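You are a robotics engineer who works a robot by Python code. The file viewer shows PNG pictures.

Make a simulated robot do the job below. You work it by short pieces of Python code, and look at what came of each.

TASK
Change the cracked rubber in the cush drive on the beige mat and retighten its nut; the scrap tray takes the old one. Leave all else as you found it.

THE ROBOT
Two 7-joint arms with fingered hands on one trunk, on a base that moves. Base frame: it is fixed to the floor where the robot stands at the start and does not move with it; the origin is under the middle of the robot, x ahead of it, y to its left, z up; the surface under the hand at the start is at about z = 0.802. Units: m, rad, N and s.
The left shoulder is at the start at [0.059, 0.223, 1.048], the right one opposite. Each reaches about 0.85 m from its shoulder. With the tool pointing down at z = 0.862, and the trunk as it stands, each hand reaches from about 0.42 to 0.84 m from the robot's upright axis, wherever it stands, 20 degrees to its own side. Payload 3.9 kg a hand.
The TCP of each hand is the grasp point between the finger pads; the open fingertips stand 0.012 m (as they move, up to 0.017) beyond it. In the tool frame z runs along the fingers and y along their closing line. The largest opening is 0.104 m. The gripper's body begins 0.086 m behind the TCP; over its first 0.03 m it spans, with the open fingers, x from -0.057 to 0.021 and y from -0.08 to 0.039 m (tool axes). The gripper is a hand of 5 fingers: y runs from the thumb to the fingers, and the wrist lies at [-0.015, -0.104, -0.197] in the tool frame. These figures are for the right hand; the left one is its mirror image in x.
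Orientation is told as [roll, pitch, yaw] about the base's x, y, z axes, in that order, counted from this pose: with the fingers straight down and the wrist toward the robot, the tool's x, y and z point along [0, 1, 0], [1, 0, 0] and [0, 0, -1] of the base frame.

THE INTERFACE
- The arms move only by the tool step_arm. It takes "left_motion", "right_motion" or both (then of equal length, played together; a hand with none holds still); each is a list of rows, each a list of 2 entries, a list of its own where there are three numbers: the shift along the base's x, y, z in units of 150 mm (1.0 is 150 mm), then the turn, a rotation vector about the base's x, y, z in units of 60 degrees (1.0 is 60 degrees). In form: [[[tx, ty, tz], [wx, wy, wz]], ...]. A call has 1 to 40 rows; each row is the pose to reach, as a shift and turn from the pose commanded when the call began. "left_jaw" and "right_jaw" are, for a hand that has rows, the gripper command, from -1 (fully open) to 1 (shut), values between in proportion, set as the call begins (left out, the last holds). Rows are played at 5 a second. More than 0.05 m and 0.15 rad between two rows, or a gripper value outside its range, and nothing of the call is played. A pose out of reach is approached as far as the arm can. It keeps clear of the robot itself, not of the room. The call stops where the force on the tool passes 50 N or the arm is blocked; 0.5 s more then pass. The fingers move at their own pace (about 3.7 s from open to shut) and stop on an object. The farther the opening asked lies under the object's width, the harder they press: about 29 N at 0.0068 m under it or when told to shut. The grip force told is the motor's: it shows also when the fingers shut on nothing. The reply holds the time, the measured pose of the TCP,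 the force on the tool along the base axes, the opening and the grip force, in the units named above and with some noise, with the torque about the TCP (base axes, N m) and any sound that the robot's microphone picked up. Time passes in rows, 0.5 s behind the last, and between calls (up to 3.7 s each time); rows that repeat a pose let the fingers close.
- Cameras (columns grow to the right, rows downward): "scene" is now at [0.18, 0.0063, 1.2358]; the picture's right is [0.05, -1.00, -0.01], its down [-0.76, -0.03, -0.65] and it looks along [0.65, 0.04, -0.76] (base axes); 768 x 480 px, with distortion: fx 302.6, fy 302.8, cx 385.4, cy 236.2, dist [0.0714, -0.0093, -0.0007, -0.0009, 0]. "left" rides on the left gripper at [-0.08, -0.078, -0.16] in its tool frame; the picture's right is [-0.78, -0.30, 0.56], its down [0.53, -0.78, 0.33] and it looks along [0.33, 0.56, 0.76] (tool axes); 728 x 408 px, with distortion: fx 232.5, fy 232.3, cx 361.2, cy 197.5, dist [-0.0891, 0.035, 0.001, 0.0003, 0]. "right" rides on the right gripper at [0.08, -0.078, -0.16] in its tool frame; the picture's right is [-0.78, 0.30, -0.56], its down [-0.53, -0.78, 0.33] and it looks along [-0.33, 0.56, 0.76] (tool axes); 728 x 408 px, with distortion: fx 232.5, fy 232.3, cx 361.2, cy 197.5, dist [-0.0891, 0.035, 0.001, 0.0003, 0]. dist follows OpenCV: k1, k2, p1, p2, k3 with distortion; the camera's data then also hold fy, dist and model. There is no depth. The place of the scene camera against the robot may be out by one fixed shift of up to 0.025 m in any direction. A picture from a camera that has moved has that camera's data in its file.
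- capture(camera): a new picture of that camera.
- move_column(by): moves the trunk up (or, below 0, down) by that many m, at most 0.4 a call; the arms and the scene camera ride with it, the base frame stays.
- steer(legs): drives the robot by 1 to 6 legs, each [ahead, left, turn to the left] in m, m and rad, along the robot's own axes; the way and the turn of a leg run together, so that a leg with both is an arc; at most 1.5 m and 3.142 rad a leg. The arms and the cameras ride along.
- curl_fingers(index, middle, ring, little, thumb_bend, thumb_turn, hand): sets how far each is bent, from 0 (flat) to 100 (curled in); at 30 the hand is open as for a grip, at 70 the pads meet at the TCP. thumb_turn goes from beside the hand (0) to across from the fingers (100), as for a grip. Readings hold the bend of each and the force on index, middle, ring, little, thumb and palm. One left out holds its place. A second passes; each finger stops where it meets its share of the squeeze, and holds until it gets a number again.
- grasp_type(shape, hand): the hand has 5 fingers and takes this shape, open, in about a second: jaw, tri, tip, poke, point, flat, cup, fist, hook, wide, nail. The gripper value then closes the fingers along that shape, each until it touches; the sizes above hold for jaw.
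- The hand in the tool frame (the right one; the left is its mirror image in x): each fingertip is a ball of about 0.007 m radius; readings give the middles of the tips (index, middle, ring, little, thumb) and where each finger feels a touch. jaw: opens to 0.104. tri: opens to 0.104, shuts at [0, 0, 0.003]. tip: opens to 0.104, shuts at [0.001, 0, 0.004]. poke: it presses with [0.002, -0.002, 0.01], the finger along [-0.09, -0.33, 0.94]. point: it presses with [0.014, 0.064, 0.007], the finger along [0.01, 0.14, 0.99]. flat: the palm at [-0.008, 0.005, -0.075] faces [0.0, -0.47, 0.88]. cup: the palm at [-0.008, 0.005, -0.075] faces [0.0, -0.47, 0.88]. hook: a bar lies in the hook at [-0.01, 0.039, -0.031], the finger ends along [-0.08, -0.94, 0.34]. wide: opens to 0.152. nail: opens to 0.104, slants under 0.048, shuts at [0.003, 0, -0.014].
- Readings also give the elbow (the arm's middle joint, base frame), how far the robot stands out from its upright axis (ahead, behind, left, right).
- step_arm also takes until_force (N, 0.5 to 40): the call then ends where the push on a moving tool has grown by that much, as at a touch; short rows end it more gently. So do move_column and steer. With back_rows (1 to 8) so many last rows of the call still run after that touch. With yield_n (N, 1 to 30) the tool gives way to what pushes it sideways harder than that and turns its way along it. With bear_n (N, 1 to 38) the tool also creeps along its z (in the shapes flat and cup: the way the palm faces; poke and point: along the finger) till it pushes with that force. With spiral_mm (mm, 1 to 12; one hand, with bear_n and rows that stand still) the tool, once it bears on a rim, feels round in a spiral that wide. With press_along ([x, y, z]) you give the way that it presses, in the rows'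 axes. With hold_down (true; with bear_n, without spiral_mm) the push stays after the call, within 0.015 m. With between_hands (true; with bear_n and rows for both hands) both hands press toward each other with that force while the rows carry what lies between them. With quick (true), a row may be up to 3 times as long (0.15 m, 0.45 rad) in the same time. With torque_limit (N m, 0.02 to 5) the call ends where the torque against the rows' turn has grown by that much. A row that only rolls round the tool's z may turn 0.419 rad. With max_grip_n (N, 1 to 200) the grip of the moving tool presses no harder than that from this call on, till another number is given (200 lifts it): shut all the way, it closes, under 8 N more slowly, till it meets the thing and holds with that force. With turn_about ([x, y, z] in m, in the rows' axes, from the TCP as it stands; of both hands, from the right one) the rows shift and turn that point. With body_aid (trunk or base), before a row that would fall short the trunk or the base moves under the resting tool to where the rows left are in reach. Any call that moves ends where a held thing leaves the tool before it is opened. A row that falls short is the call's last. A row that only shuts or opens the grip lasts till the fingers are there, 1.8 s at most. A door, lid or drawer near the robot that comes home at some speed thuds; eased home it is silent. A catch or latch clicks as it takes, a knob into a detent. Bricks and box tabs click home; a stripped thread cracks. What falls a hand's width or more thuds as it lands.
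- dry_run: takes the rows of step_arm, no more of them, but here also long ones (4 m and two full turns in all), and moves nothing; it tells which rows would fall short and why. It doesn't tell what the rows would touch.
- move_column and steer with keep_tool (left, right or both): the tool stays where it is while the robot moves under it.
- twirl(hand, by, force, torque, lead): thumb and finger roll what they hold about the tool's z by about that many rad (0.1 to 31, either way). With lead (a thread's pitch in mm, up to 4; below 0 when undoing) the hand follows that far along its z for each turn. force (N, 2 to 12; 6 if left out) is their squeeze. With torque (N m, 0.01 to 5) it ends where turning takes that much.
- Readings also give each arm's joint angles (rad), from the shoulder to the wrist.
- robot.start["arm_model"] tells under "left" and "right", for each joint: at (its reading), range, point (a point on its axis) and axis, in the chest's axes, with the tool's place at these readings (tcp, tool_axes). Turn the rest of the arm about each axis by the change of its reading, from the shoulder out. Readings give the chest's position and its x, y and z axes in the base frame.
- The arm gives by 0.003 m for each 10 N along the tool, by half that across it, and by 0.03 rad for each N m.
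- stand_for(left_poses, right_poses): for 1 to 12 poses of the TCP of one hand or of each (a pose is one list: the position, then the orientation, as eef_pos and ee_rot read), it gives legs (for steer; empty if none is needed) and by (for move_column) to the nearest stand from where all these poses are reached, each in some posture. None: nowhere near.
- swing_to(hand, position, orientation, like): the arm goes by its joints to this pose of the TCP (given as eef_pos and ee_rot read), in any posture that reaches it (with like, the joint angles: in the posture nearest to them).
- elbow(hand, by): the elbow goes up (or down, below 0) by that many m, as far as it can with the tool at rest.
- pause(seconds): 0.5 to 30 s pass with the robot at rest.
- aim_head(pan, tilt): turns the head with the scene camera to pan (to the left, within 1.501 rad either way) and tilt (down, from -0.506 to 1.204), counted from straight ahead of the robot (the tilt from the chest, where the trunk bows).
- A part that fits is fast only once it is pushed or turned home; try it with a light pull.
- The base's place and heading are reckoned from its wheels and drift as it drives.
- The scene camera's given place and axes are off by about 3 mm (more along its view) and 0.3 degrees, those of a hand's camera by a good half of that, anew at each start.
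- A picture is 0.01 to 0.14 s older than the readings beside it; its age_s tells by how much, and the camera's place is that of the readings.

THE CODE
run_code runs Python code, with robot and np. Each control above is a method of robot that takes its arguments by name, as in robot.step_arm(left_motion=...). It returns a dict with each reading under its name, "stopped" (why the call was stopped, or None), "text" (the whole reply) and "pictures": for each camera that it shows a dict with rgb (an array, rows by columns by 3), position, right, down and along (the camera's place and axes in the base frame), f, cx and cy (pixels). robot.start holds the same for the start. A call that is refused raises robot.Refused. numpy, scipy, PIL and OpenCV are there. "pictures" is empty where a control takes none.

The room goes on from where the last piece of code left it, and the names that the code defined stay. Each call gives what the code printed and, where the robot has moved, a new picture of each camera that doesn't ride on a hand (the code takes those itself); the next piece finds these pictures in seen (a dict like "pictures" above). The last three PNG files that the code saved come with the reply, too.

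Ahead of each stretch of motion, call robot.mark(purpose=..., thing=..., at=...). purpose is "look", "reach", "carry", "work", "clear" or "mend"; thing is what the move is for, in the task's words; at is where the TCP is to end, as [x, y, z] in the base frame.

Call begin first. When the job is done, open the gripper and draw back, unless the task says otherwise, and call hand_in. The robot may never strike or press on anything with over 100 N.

Request:
begin()

```text
The code runs in /workdir/runs/start0.
time_s: 0.0
left_eef_pos: [0.4633, 0.3298, 1.0745]
left_ee_rot: [-0.002, -0.001, 0.001]
left_force: [0.7, -0.2, -0.8]
left_moment: [0.01, 0.0, -0.01]
left_width: 0.1036
left_gripper_force: 0.2
left_shape: jaw
left_bend: [30.0, 30.0, 30.0, 30.0, 30.0, 97.0]
left_finger forces: [0.0, 0.0, 0.1, 0.0, 0.0, 0.0]
left_fingertips: [[-0.0061, 0.0574, 0.0032], [0.0107, 0.0586, 0.0034], [0.0264, 0.06, 0.0002], [0.0431, 0.0569, -0.0192], [-0.0008, -0.0594, 0.0015]]
left_joint angles: [1.571, 0.998, -0.497, 1.927, 1.274, -2.011, 0.634]
left_elbow: [0.2432, 0.4965, 1.0306]
right_eef_pos: [0.4572, -0.1593, 1.072]
right_ee_rot: [-0.001, 0.003, 0.0]
right_force: [-0.8, -0.4, 0.9]
right_moment: [0.0, -0.02, -0.05]
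right_width: 0.1038
right_gripper_force: 0.0
right_shape: jaw
right_bend: [30.0, 30.0, 30.0, 30.0, 30.0, 97.0]
right_finger forces: [0.0, 0.0, 0.1, 0.1, 0.0, 0.0]
right_fingertips: [[0.0063, 0.0576, 0.0029], [-0.0107, 0.0597, 0.004], [-0.0285, 0.0589, 0.0004], [-0.0428, 0.0565, -0.0189], [-0.0003, -0.059, 0.0024]]
right_joint angles: [1.862, 0.684, -0.908, 2.018, -1.827, 2.007, -2.002]
right_elbow: [0.3185, -0.4156, 1.0911]
trunk travel left (down, up): [-0.172, 0.219]
robot x, y, heading: [-0.0011, -0.0012, -0.0]
stands out: [0.54, 0.425, 0.574, 0.494]
chest position: [0.0222, 0.0, 1.0536]
chest axes: [[0.985, -0.0001, -0.1725], [0.0, 1.0, -0.0007], [0.1725, 0.0007, 0.985]]
head pan, tilt: [0.051, 0.684]
at 0 s; pictures: scene
```

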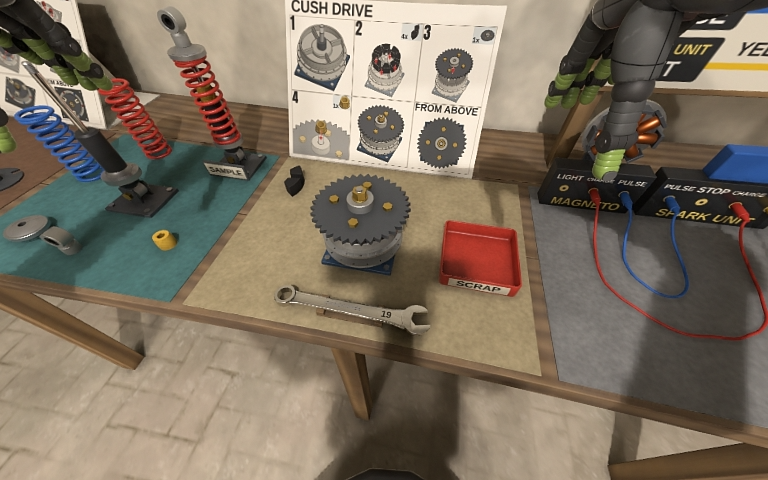

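```python
from PIL import Image
import cv2
print(robot.start.keys())
print(robot.start['text'])
print(robot.start['arm_model'])
P=robot.capture(camera='scene')
p=P['pictures']['scene']
print({k:v for k,v in p.items() if k!='rgb'})
def crop(p,box,name,s=4):
    im=Image.fromarray(p['rgb']).crop(box)
    im=im.resize((int(im.width*s),int(im.height*s)),Image.LANCZOS); im.save(name)
crop(p,(270,0,520,190),'a.png',5)
crop(p,(260,150,530,350),'b.png',5)
s0=p
```

```text
dict_keys(['stopped', 'text', 'time_s', 'left_eef_pos', 'left_ee_rot', 'left_force', 'left_moment', 'left_width', 'left_gripper_force', 'left_shape', 'left_bend', 'left_finger forces', 'left_fingertips', 'left_joint angles', 'left_elbow', 'right_eef_pos', 'right_ee_rot', 'right_force', 'right_moment', 'right_width', 'right_gripper_force', 'right_shape', 'right_bend', 'right_finger forces', 'right_fingertips', 'right_joint angles', 'right_elbow', 'trunk travel left (down, up)', 'robot x, y, heading', 'stands out', 'chest position', 'chest axes', 'head pan, tilt', 'pictures', 'arm_model'])
time_s: 0.0
left_eef_pos: [0.4633, 0.3298, 1.0745]
left_ee_rot: [-0.002, -0.001, 0.001]
left_force: [0.7, -0.2, -0.8]
left_moment: [0.01, 0.0, -0.01]
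left_width: 0.1036
left_gripper_force: 0.2
left_shape: jaw
left_bend: [30.0, 30.0, 30.0, 30.0, 30.0, 97.0]
left_finger forces: [0.0, 0.0, 0.1, 0.0, 0.0, 0.0]
left_fingertips: [[-0.0061, 0.0574, 0.0032], [0.0107, 0.0586, 0.0034], [0.0264, 0.06, 0.0002], [0.0431, 0.0569, -0.0192], [-0.0008, -0.0594, 0.0015]]
left_joint angles: [1.571, 0.998, -0.497, 1.927, 1.274, -2.011, 0.634]
left_elbow: [0.2432, 0.4965, 1.0306]
right_eef_pos: [0.4572, -0.1593, 1.072]
right_ee_rot: [-0.001, 0.003, 0.0]
right_force: [-0.8, -0.4, 0.9]
right_moment: [0.0, -0.02, -0.05]
right_width: 0.1038
right_gripper_force: 0.0
right_shape: jaw
right_bend: [30.0, 30.0, 30.0, 30.0, 30.0, 97.0]
right_finger forces: [0.0, 0.0, 0.1, 0.1, 0.0, 0.0]
right_fingertips: [[0.0063, 0.0576, 0.0029], [-0.0107, 0.0597, 0.004], [-0.0285, 0.0589, 0.0004], [-0.0428, 0.0565, -0.0189], [-0.0003, -0.059, 0.0024]]
right_joint angles: [1.862, 0.684, -0.908, 2.018, -1.827, 2.007, -2.002]
right_elbow: [0.3185, -0.4156, 1.0911]
trunk travel left (down, up): [-0.172, 0.219]
robot x, y, heading: [-0.0011, -0.0012, -0.0]
stands out: [0.54, 0.425, 0.574, 0.494]
chest position: [0.0222, 0.0, 1.0536]
chest axes: [[0.985, -0.0001, -0.1725], [0.0, 1.0, -0.0007], [0.1725, 0.0007, 0.985]]
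head pan, tilt: [0.051, 0.684]
{'left': {'at': [1.57132, 0.99763, -0.49794, 1.92667, 1.27479, -2.01114, 0.6339], 'range': [[-1.15192, 2.96706], [-0.40143, 2.56563], [-2.56563, 2.56563], [0.03491, 2.51327], [-2.86234, 2.86234], [-2.00713, 2.00713], [-3.00197, 3.00197]], 'point': [[0.038, 0.1528, 0.0005], [0.038, 0.2223, 0.0005], [0.0913, 0.3049, 0.0007], [0.2236, 0.4924, 0.0187], [0.2545, 0.4545, 0.1046], [0.2926, 0.3442, 0.2739], [0.3329, 0.3443, 0.2364]], 'axis': [[0.0001, -1.0, -0.0007], [-0.0022, -0.0007, 1.0], [-0.5422, -0.8402, -0.0018], [0.7393, -0.4761, -0.4762], [-0.1853, 0.536, -0.8236], [-0.4036, -0.8057, -0.4336], [-0.7315, -0.0005, 0.6818]], 'slides': [False, False, False, False, False, False, False], 'tcp': [0.4298, 0.3293, 0.0978], 'tool_axes': [[-0.0004, 1.0, 0.0003], [0.9848, 0.0003, 0.1739], [0.1739, 0.0004, -0.9848]]}, 'right': {'at': [1.86139, 0.68417, -0.90705, 2.01743, -1.82736, 2.00713, -2.00137], 'range': [[-1.15192, 2.96706], [-0.40143, 2.56563], [-2.56563, 2.56563], [0.03491, 2.51327], [-2.86234, 2.86234], [-2.00713, 2.00713], [-3.00197, 3.00197]], 'point': [[0.0381, -0.1543, 0.0003], [0.0381, -0.2238, 0.0002], [0.111, -0.2859, 0.0222], [0.2872, -0.4187, 0.088], [0.2982, -0.3451, 0.153], [0.2878, -0.1759, 0.2693], [0.328, -0.1758, 0.2318]], 'axis': [[0.0001, -1.0, -0.0007], [0.2883, 0.0007, -0.9575], [0.7421, -0.6321, 0.223], [-0.5999, -0.4779, 0.6417], [-0.0508, 0.8232, 0.5655], [-0.6201, 0.4179, -0.664], [0.731, 0.0006, -0.6823]], 'slides': [False, False, False, False, False, False, False], 'tcp': [0.4248, -0.1607, 0.0932], 'tool_axes': [[-0.0001, 1.0, 0.0008], [0.9849, -0.0001, 0.1732], [0.1732, 0.0008, -0.9849]]}}
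{'position': array([0.18  , 0.0063, 1.2358]), 'right': array([ 0.0505, -0.9987, -0.0082]), 'down': array([-0.7554, -0.0328, -0.6545]), 'along': array([ 0.6533,  0.0392, -0.756 ]), 'f': 302.6, 'cx': 385.4, 'cy': 236.2, 'fy': 302.8, 'dist': array([ 0.0714, -0.0093, -0.0007, -0.0009,  0.    ]), 'model': 'radial', 'age_s': 0.025}
at 0 s; pictures: a.png, b.png
```

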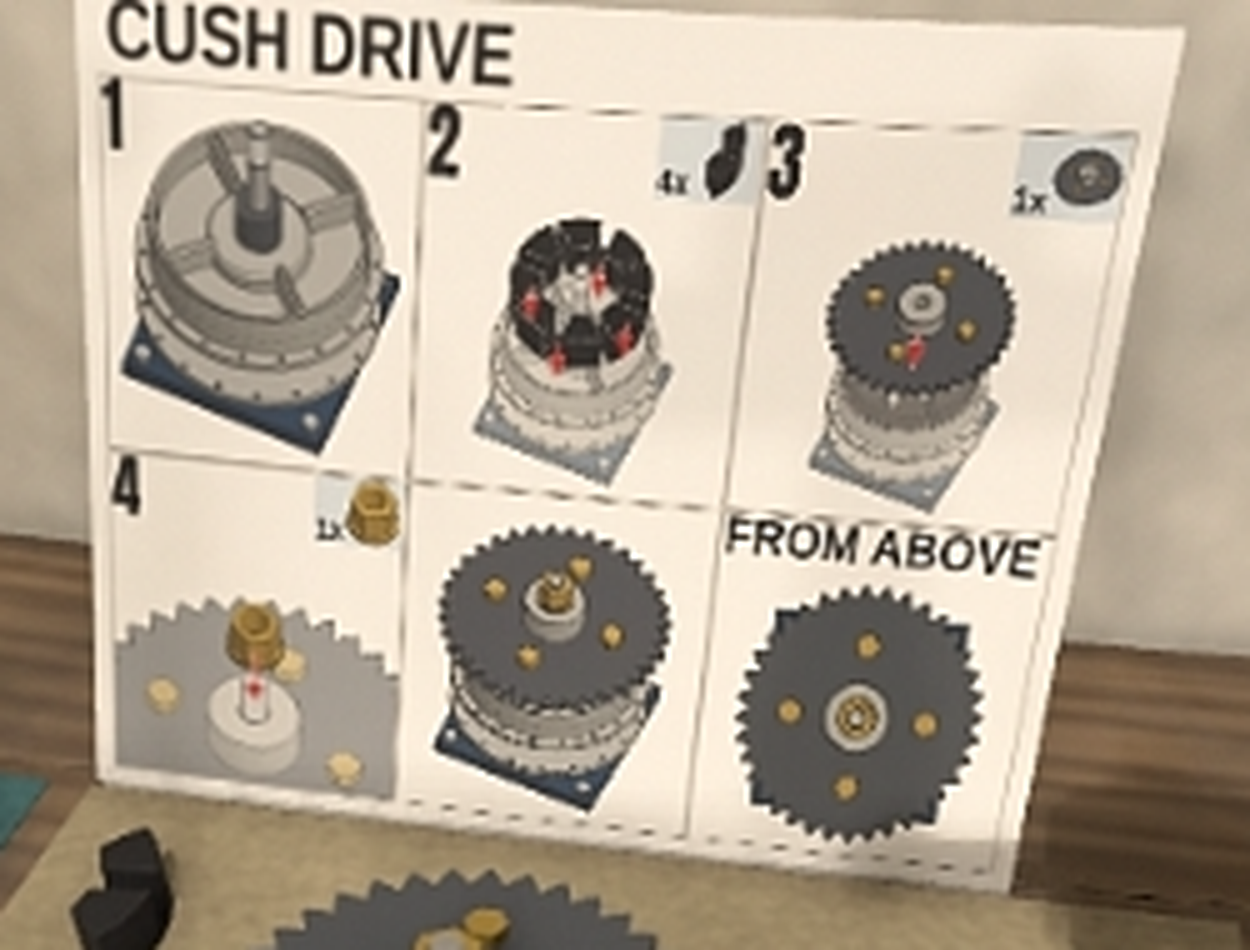

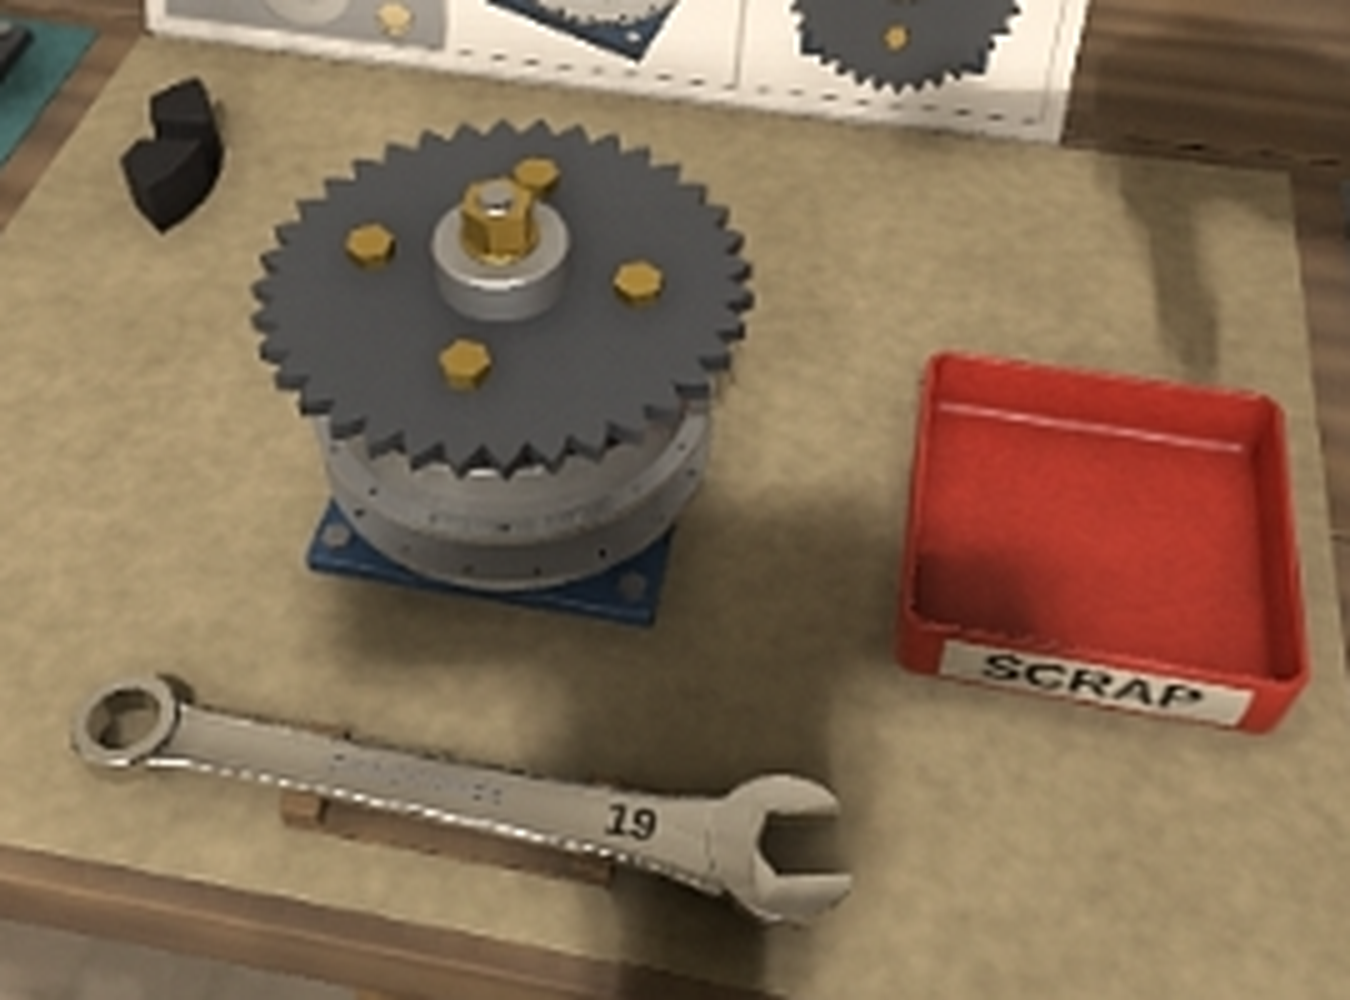

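```python
from scipy.spatial.transform import Rotation as Rot
def K(p): return np.array([[p['f'],0,p['cx']],[0,p.get('fy',p['f']),p['cy']],[0,0,1.]])
def Rc(p): return np.stack([p['right'],p['down'],p['along']],1)
def ray(p,u,v):
    x=cv2.undistortPointsIter(np.array([[[u,v]]],float),K(p),np.array(p['dist'],float),None,None,(3,100,1e-10))[0,0]
    d=Rc(p)@np.array([x[0],x[1],1.]); return d/np.linalg.norm(d)
def onz(p,u,v,z):
    d=ray(p,u,v); o=np.array(p['position']); return o+d*(z-o[2])/d[2]
def proj(p,X):
    X=np.atleast_2d(np.array(X,float)); c=(X-np.array(p['position']))@Rc(p)
    uv,_=cv2.projectPoints(c.reshape(-1,1,3),np.zeros(3),np.zeros(3),K(p),np.array(p['dist'],float)); return uv[:,0]
def tri(obs):
    A=np.zeros((3,3));b=np.zeros(3)
    for p,u,v in obs:
        d=ray(p,u,v);M=np.eye(3)-np.outer(d,d);A+=M;b+=M@np.array(p['position'])
    X=np.linalg.solve(A,b)
    return X,[np.round(proj(p,X)[0]-[u,v],1) for p,u,v in obs]
def cap(c):
    return robot.capture(camera=c)['pictures'][c]
def capavg(c,n=6):
    ps=[cap(c) for i in range(n)]
    q=dict(ps[-1]); q['rgb']=np.mean([x['rgb'].astype(float) for x in ps],0).round().astype(np.uint8)
    for k in ['position','right','down','along']: q[k]=np.mean([x[k] for x in ps],0)
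    return q
l0=capavg('left');r0=capavg('right');s0=capavg('scene')
crop(l0,(0,0,728,408),'l.png',2);crop(r0,(0,0,728,408),'r.png',2); crop(s0,(0,0,768,480),'s.png',2)
for q in (l0,r0): print({k:v for k,v in q.items() if k!='rgb'})
for n,(u,v) in dict(ring=(286,294),open=(420,319),rub=(294,183),plFL=(322,264),plFR=(391,275),trayFL=(440,283),trayFR=(514,296),matFL=(184,305),matFR=(541,376),matBL=(288,158),matBR=(518,184)).items():
    print(n,onz(s0,u,v,0.802).round(3))
```

```text
{'position': array([0.3853, 0.2505, 1.2349]), 'right': array([-0.2956, -0.7768, -0.5561]), 'down': array([-0.7778,  0.5336, -0.3319]), 'along': array([ 0.5546,  0.3345, -0.762 ]), 'f': 232.5, 'cx': 361.2, 'cy': 197.5, 'fy': 232.3, 'dist': array([-0.0891,  0.035 ,  0.001 ,  0.0003,  0.    ]), 'model': 'radial', 'age_s': 0.029}
{'position': array([ 0.381 , -0.0781,  1.2311]), 'right': array([ 0.2956, -0.7764,  0.5566]), 'down': array([-0.7776, -0.5339, -0.3318]), 'along': array([ 0.5548, -0.3348, -0.7617]), 'f': 232.5, 'cx': 361.2, 'cy': 197.5, 'fy': 232.3, 'dist': array([-0.0891,  0.035 ,  0.001 ,  0.0003,  0.    ]), 'model': 'radial', 'age_s': 0.042}
ring [0.424 0.183 0.802]
open [ 0.39  -0.032  0.802]
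rub [0.702 0.239 0.802]
plFL [0.486 0.137 0.802]
plFR [0.468 0.015 0.802]
trayFL [ 0.456 -0.067  0.802]
trayFR [ 0.438 -0.182  0.802]
matFL [0.4   0.334 0.802]
matFR [ 0.32  -0.189  0.802]
matBL [0.794 0.276 0.802]
matBR [ 0.717 -0.252  0.802]
at 0 s; pictures: l.png, r.png, s.png
```

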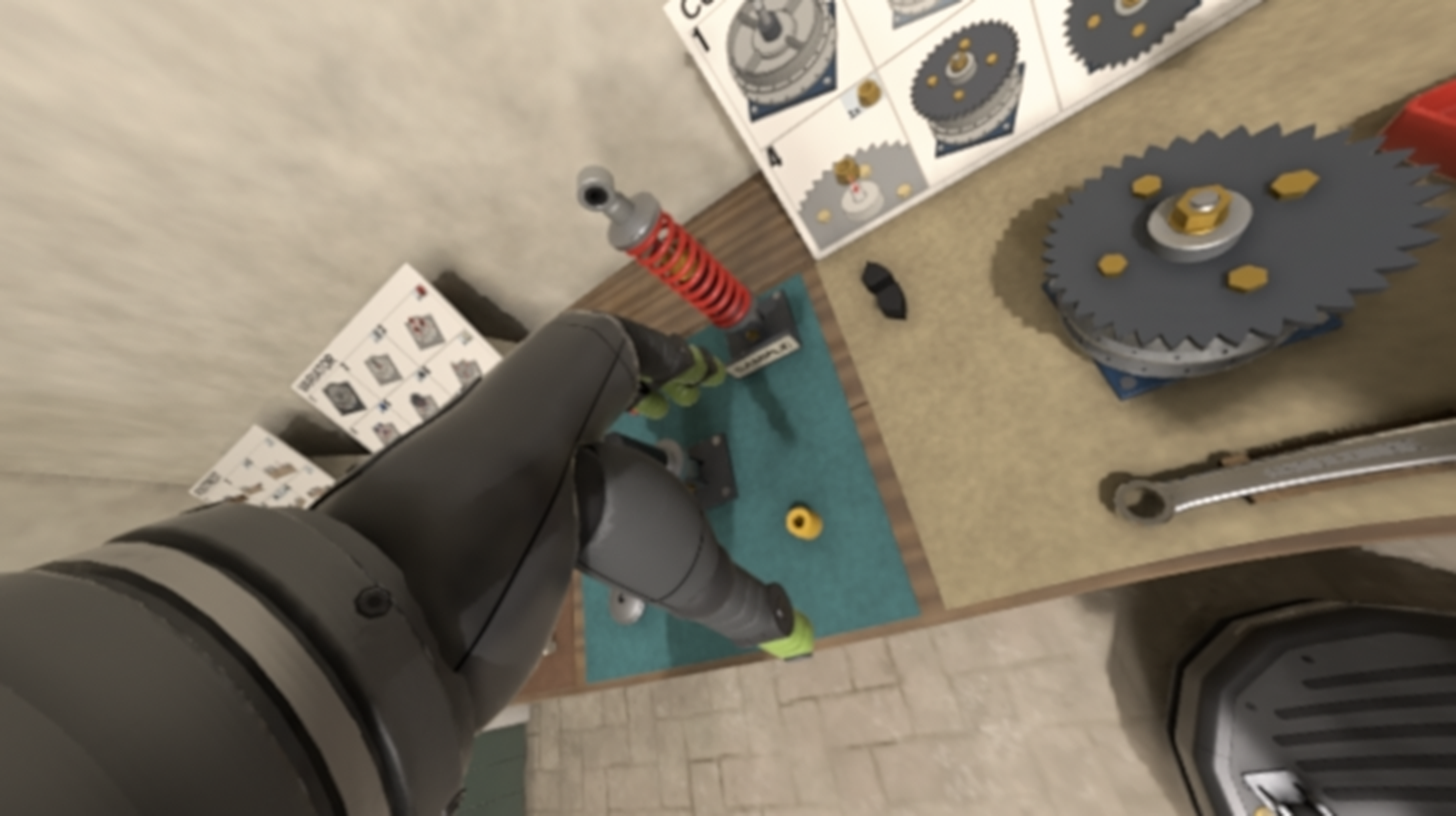

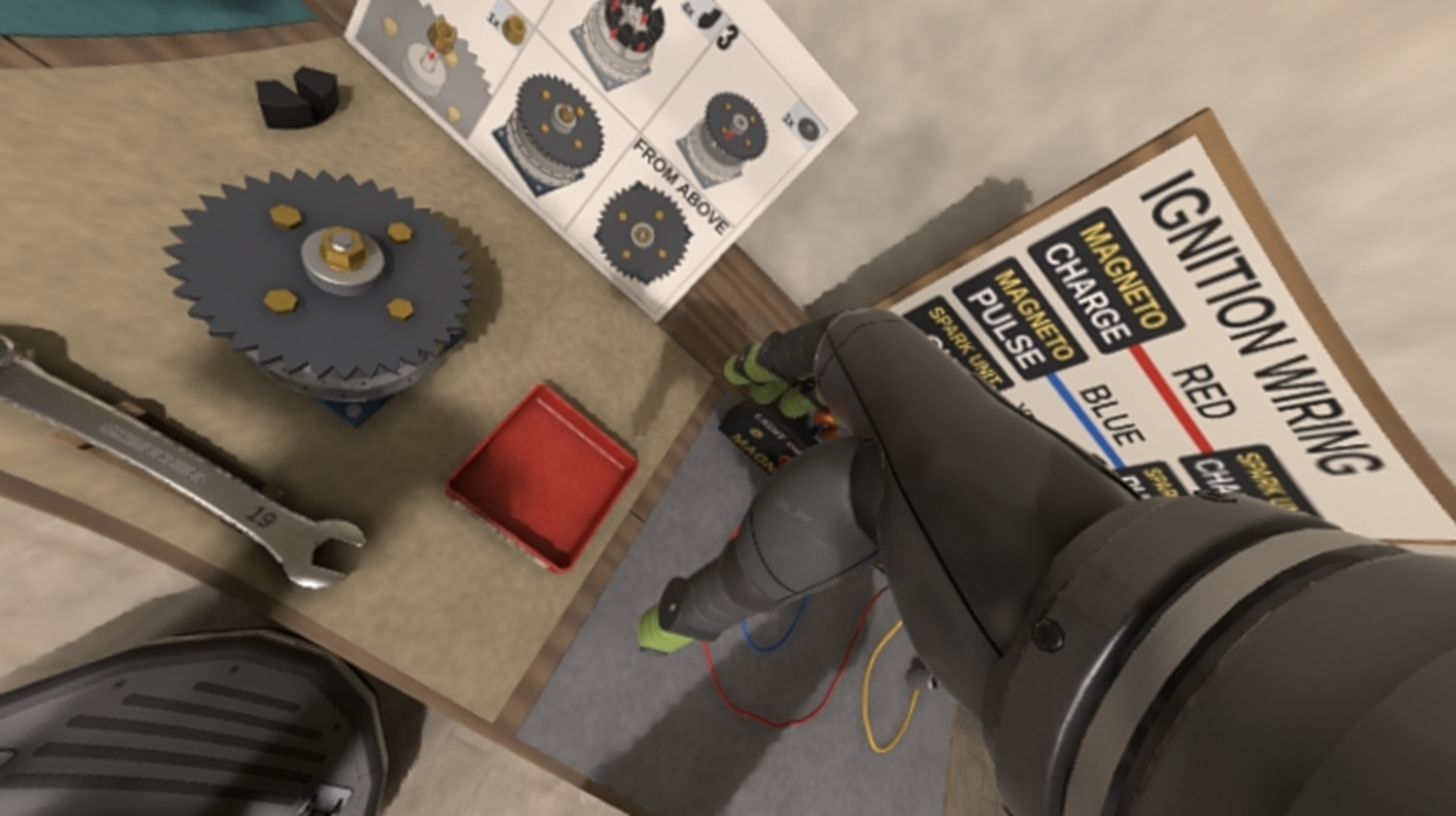

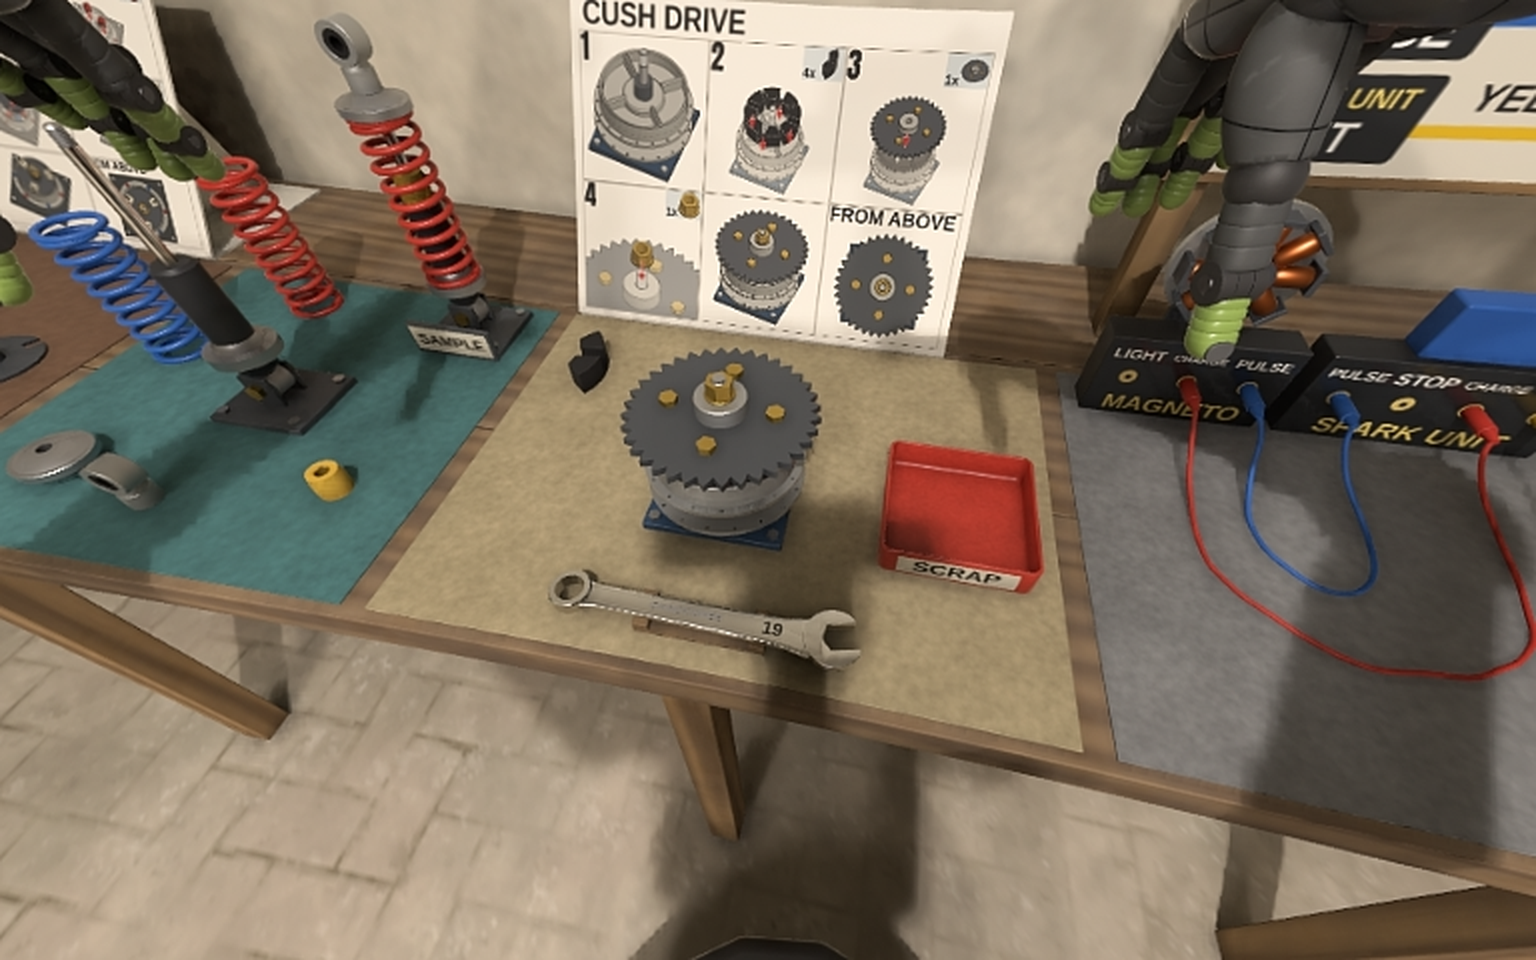

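```python
from PIL import ImageDraw
def zoom(p,box,name,s=8,step=10,pts=None,lines=None,gamma=1.0):
    a=p['rgb']
    if gamma!=1: a=(255*(a/255.)**gamma).astype(np.uint8)
    box=[int(b) for b in box]
    im=Image.fromarray(a).crop(box); im=im.resize((im.width*s,im.height*s),Image.BICUBIC)
    d=ImageDraw.Draw(im)
    T=lambda u,v:((u-box[0]+.5)*s,(v-box[1]+.5)*s)
    for u in range((box[0]//step+1)*step,box[2],step):
        x=T(u,0)[0]; d.line([x,0,x,8],fill=(0,255,255)); d.text((x+2,8),str(u),fill=(0,255,255))
        for v in range((box[1]//step+1)*step,box[3],step):
            y=T(0,v)[1]; d.point([(x,y),(x+1,y),(x,y+1),(x-1,y),(x,y-1)],fill=(0,255,255))
    for v in range((box[1]//step+1)*step,box[3],step):
        y=T(0,v)[1]; d.line([0,y,8,y],fill=(0,255,255)); d.text((10,y-5),str(v),fill=(0,255,255))
    if pts is not None:
        for u,v in proj(p,pts):
            x,y=T(u,v); d.ellipse([x-2,y-2,x+2,y+2],fill=(255,0,0))
    if lines is not None:
        for L in lines:
            d.line([T(u,v) for u,v in proj(p,L)],fill=(255,0,255),width=1)
    im.save(name); return im
zoom(s0,(320,170,400,235),'a.png',14)
zoom(l0,(540,70,670,160),'b.png',10)
zoom(r0,(120,90,220,170),'c.png',12)
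```

```text
at 0 s; pictures: a.png, b.png, c.png
```

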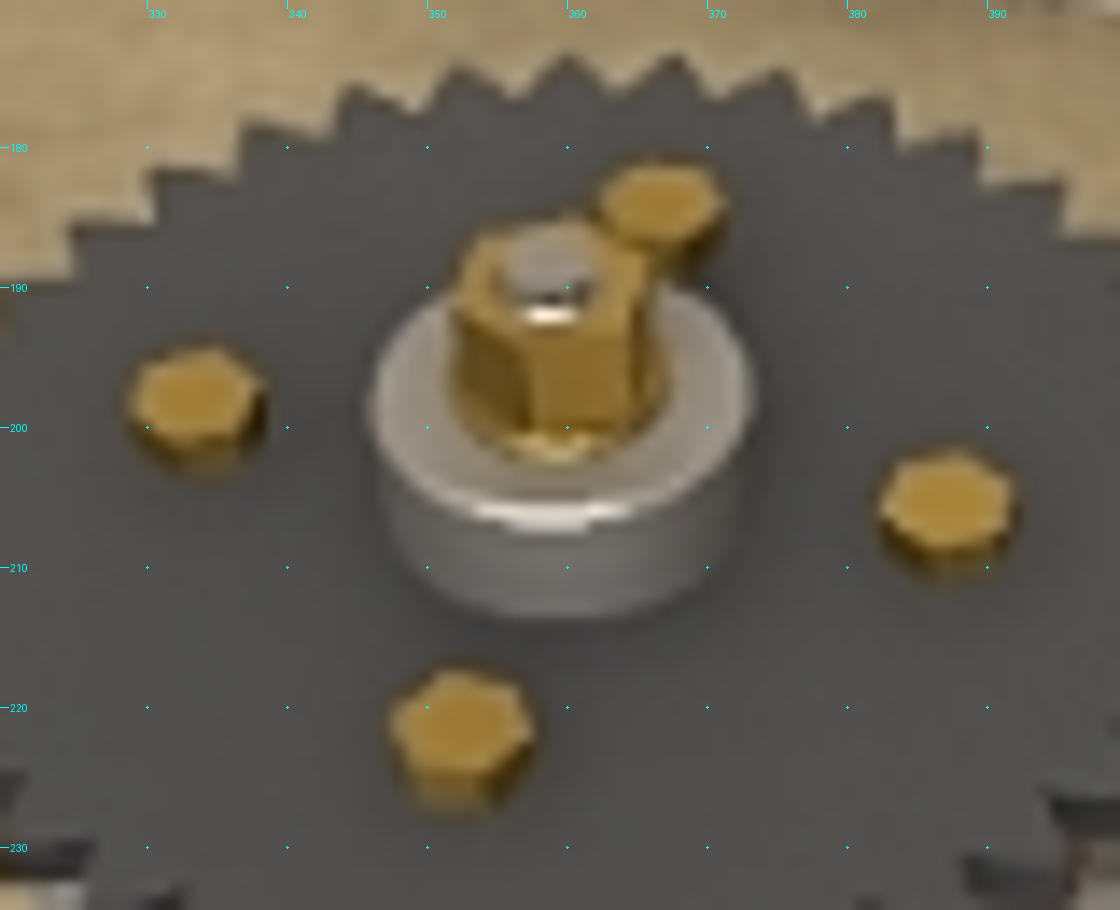

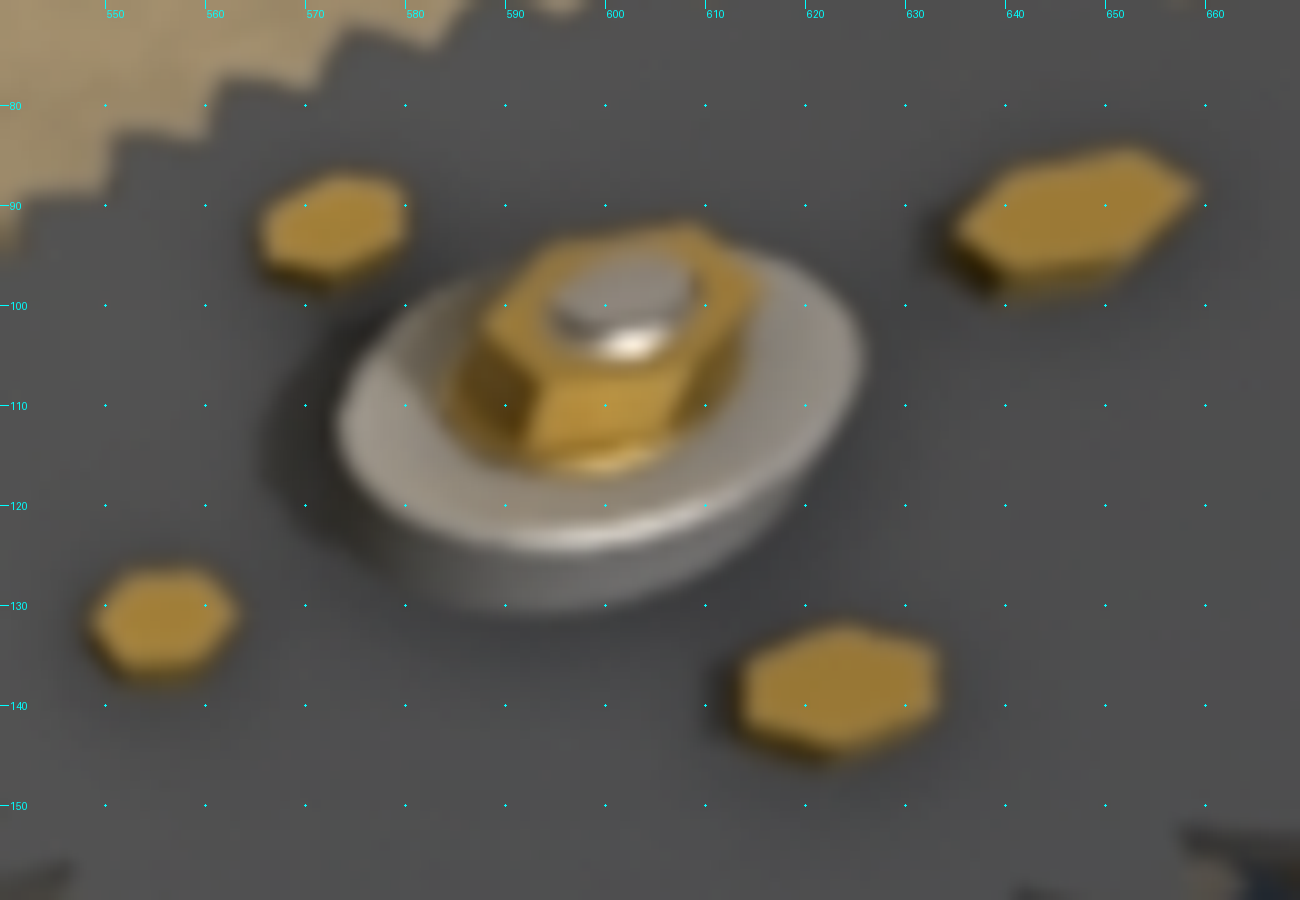

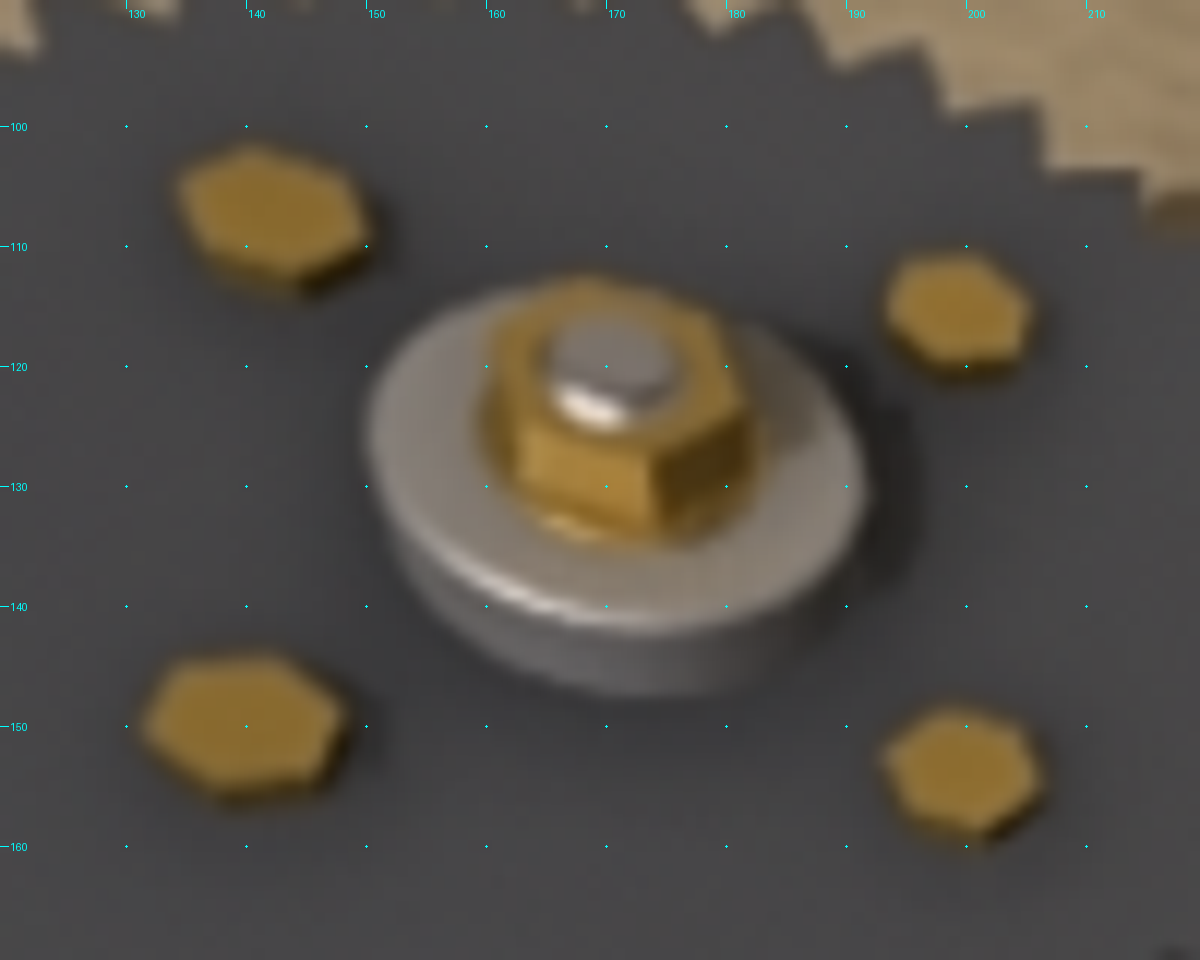

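```python
F=dict(far=[(366.6,184),(573,92),(199.4,115.3)],left=[(333.4,198),(556,131.5),(142.3,107)],near=[(352.4,221.2),(623.5,138),(139.8,149.6)],right=[(387.1,205.2),(647,90.5),(199.6,153.6)],stud=[(358.7,188),(602,98.5),(170.5,119)])
for n,o in F.items():
    X,e=tri([(l0,*o[1]),(r0,*o[2])]); print(n,X.round(4),e,'scene err',(proj(s0,X)[0]-o[0]).round(1))
zoom(s0,(265,275,440,345),'a.png',8)
zoom(l0,(540,190,728,280),'b.png',8)
zoom(r0,(0,150,200,310),'c.png',7)
```

```text
far [0.5741 0.0553 0.9058] [array([-1. , -1.3]), array([-1. ,  1.3])] scene err [3.1 2.5]
left [0.5385 0.104  0.9058] [array([-1.2, -1.6]), array([-1.4,  1.5])] scene err [4.2 2. ]
near [0.4895 0.0686 0.9065] [array([-1.6, -1.5]), array([-1.4,  1.5])] scene err [3.7 1.4]
right [0.5248 0.02   0.9066] [array([-1.3, -1.2]), array([-0.9,  1.2])] scene err [2.4 2. ]
stud [0.5319 0.0618 0.9324] [array([-1.2, -1.4]), array([-1.1,  1.4])] scene err [3.6 2.8]
at 0 s; pictures: a.png, b.png, c.png
```

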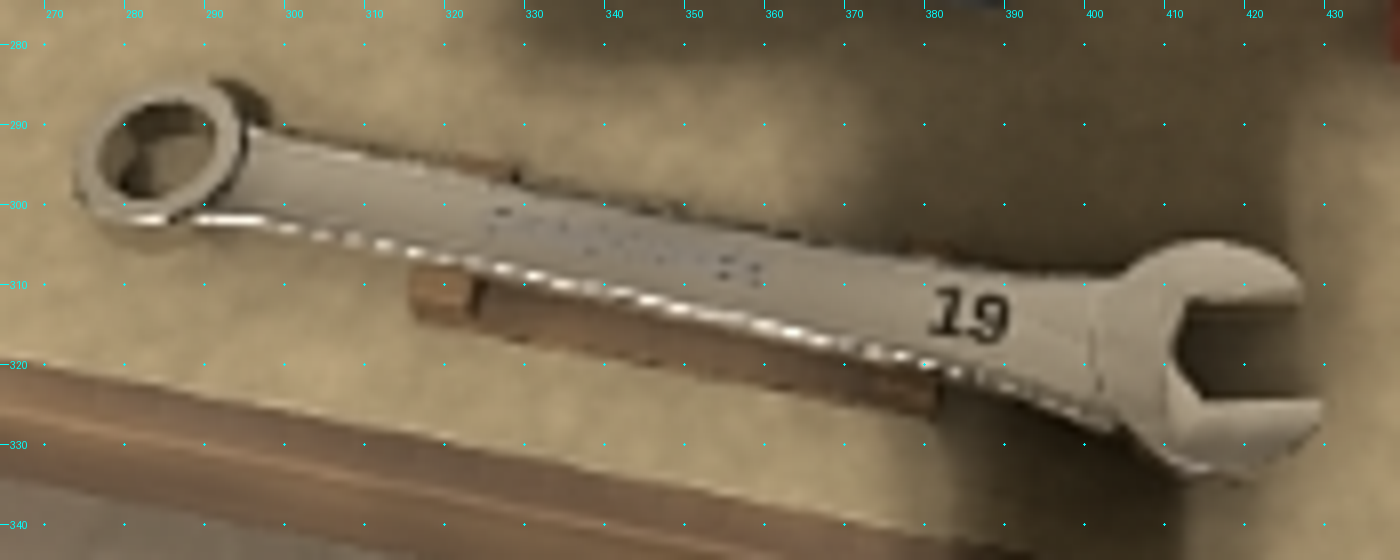

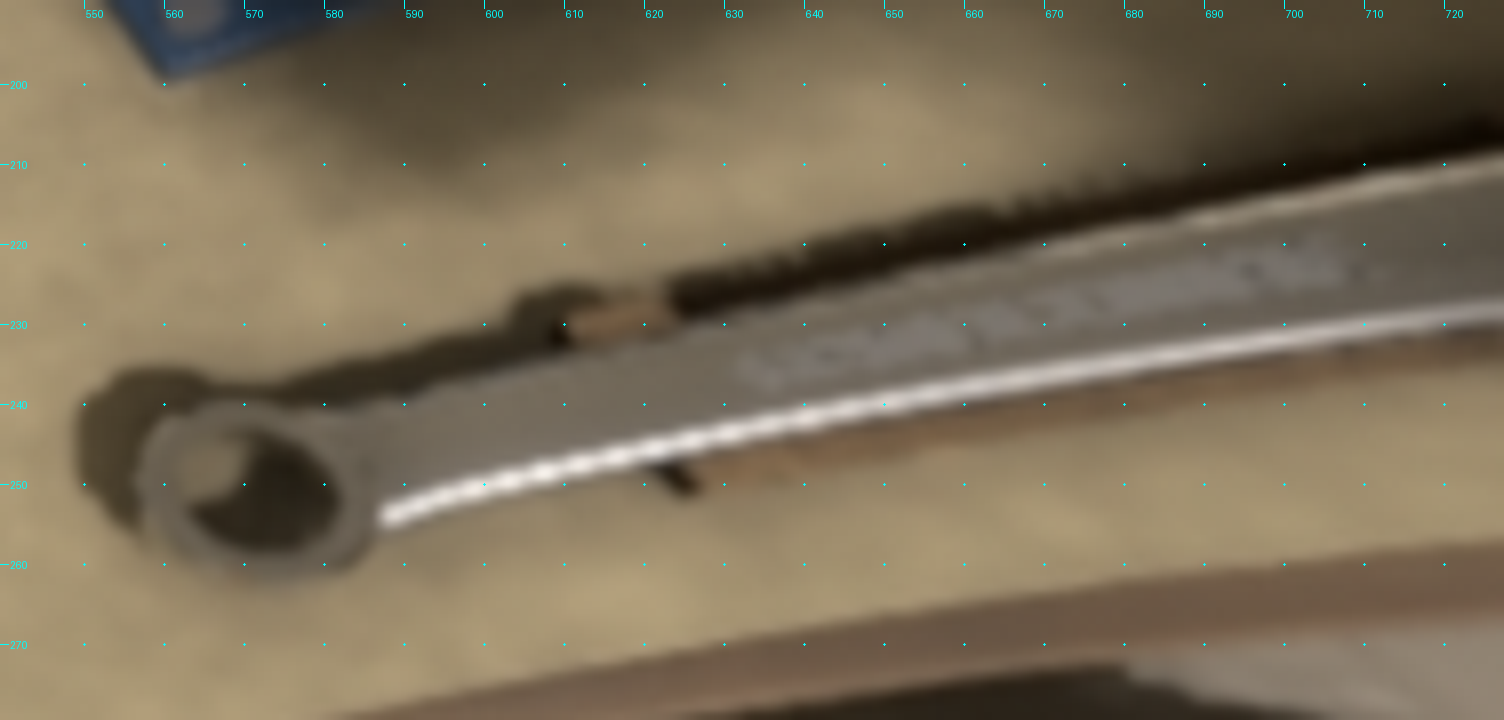

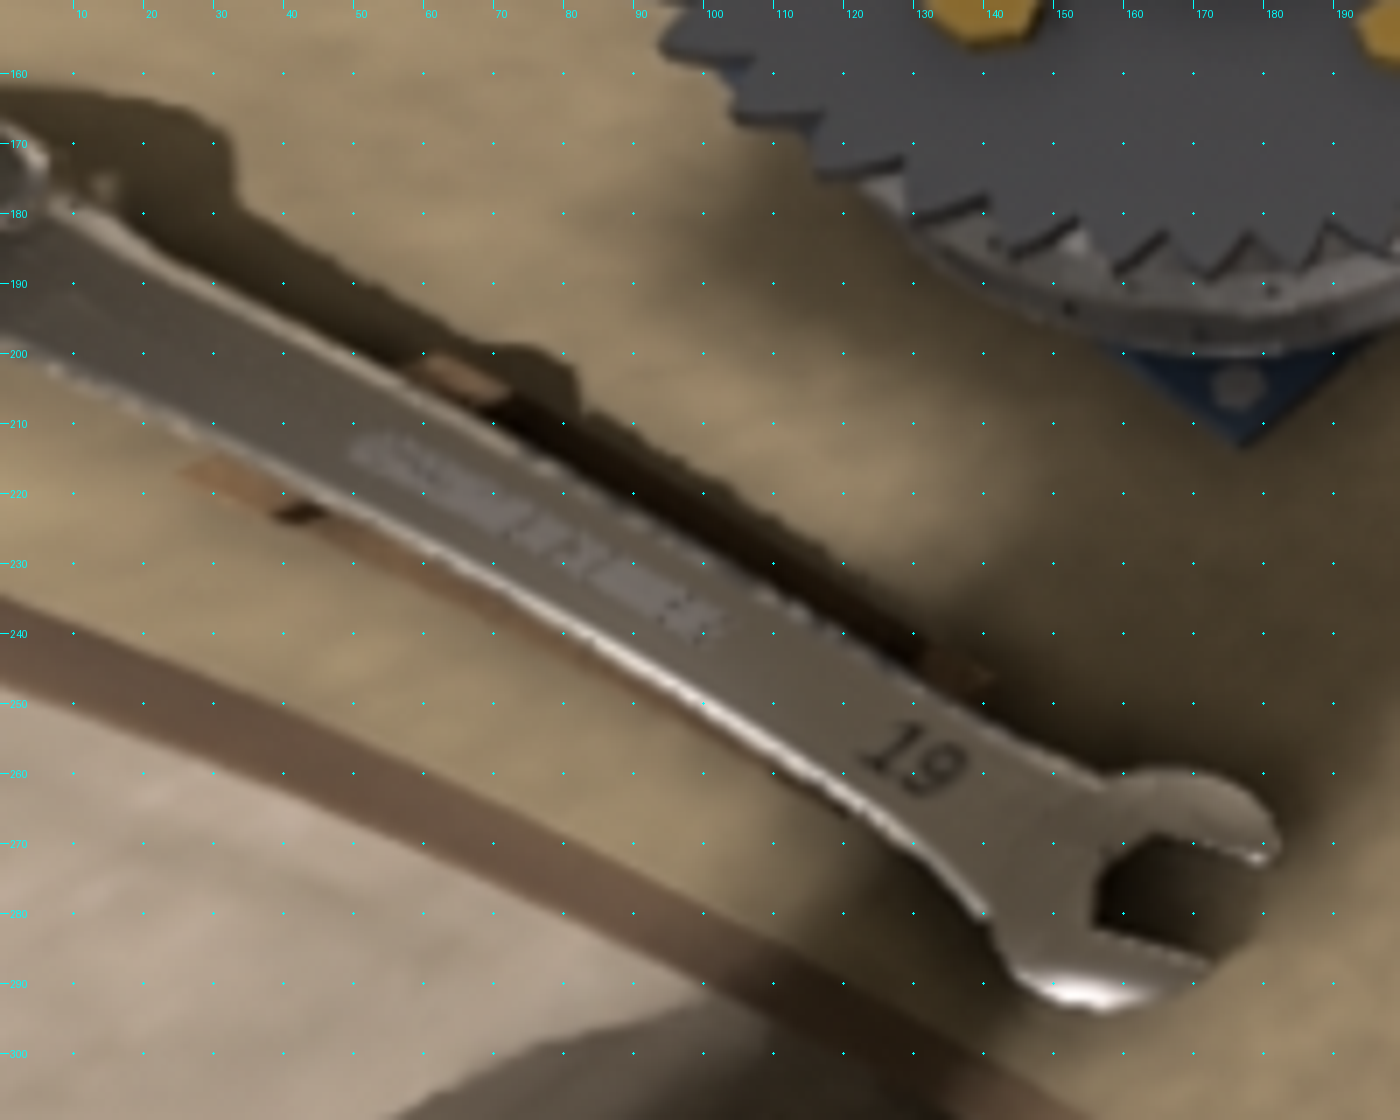

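```python
def multi(items,name,s=8,h=14,cols=6,step=5,gamma=1.0):
    ims=[zoom(p,(int(u)-h,int(v)-h,int(u)+h,int(v)+h),'/tmp/t.jpg',s,step,gamma=gamma) for p,u,v in items]
    w=ims[0].width; rows=(len(ims)+cols-1)//cols
    M=Image.new('RGB',(cols*(w+4),rows*(w+4)),'white')
    for i,im in enumerate(ims): M.paste(im,((i%cols)*(w+4),(i//cols)*(w+4)))
    M.save(name)
multi([(s0,184,305),(l0,473,305),(s0,170,301),(l0,459,306),(s0,279,156),(l0,402,137),
(s0,541,376),(r0,246,361),(s0,559,380),(r0,259,368),(s0,518,184),(r0,357,188),
(s0,290,156),(l0,409,129),(r0,173,18),(s0,472,177),(r0,329,160),(s0,162,234),
(l0,399,260),(s0,327,257),(l0,564,191),(s0,386,266),(r0,176,205),(s0,506,6)],'a.png',9,14,6)
```

```text
at 0 s; pictures: a.png
```

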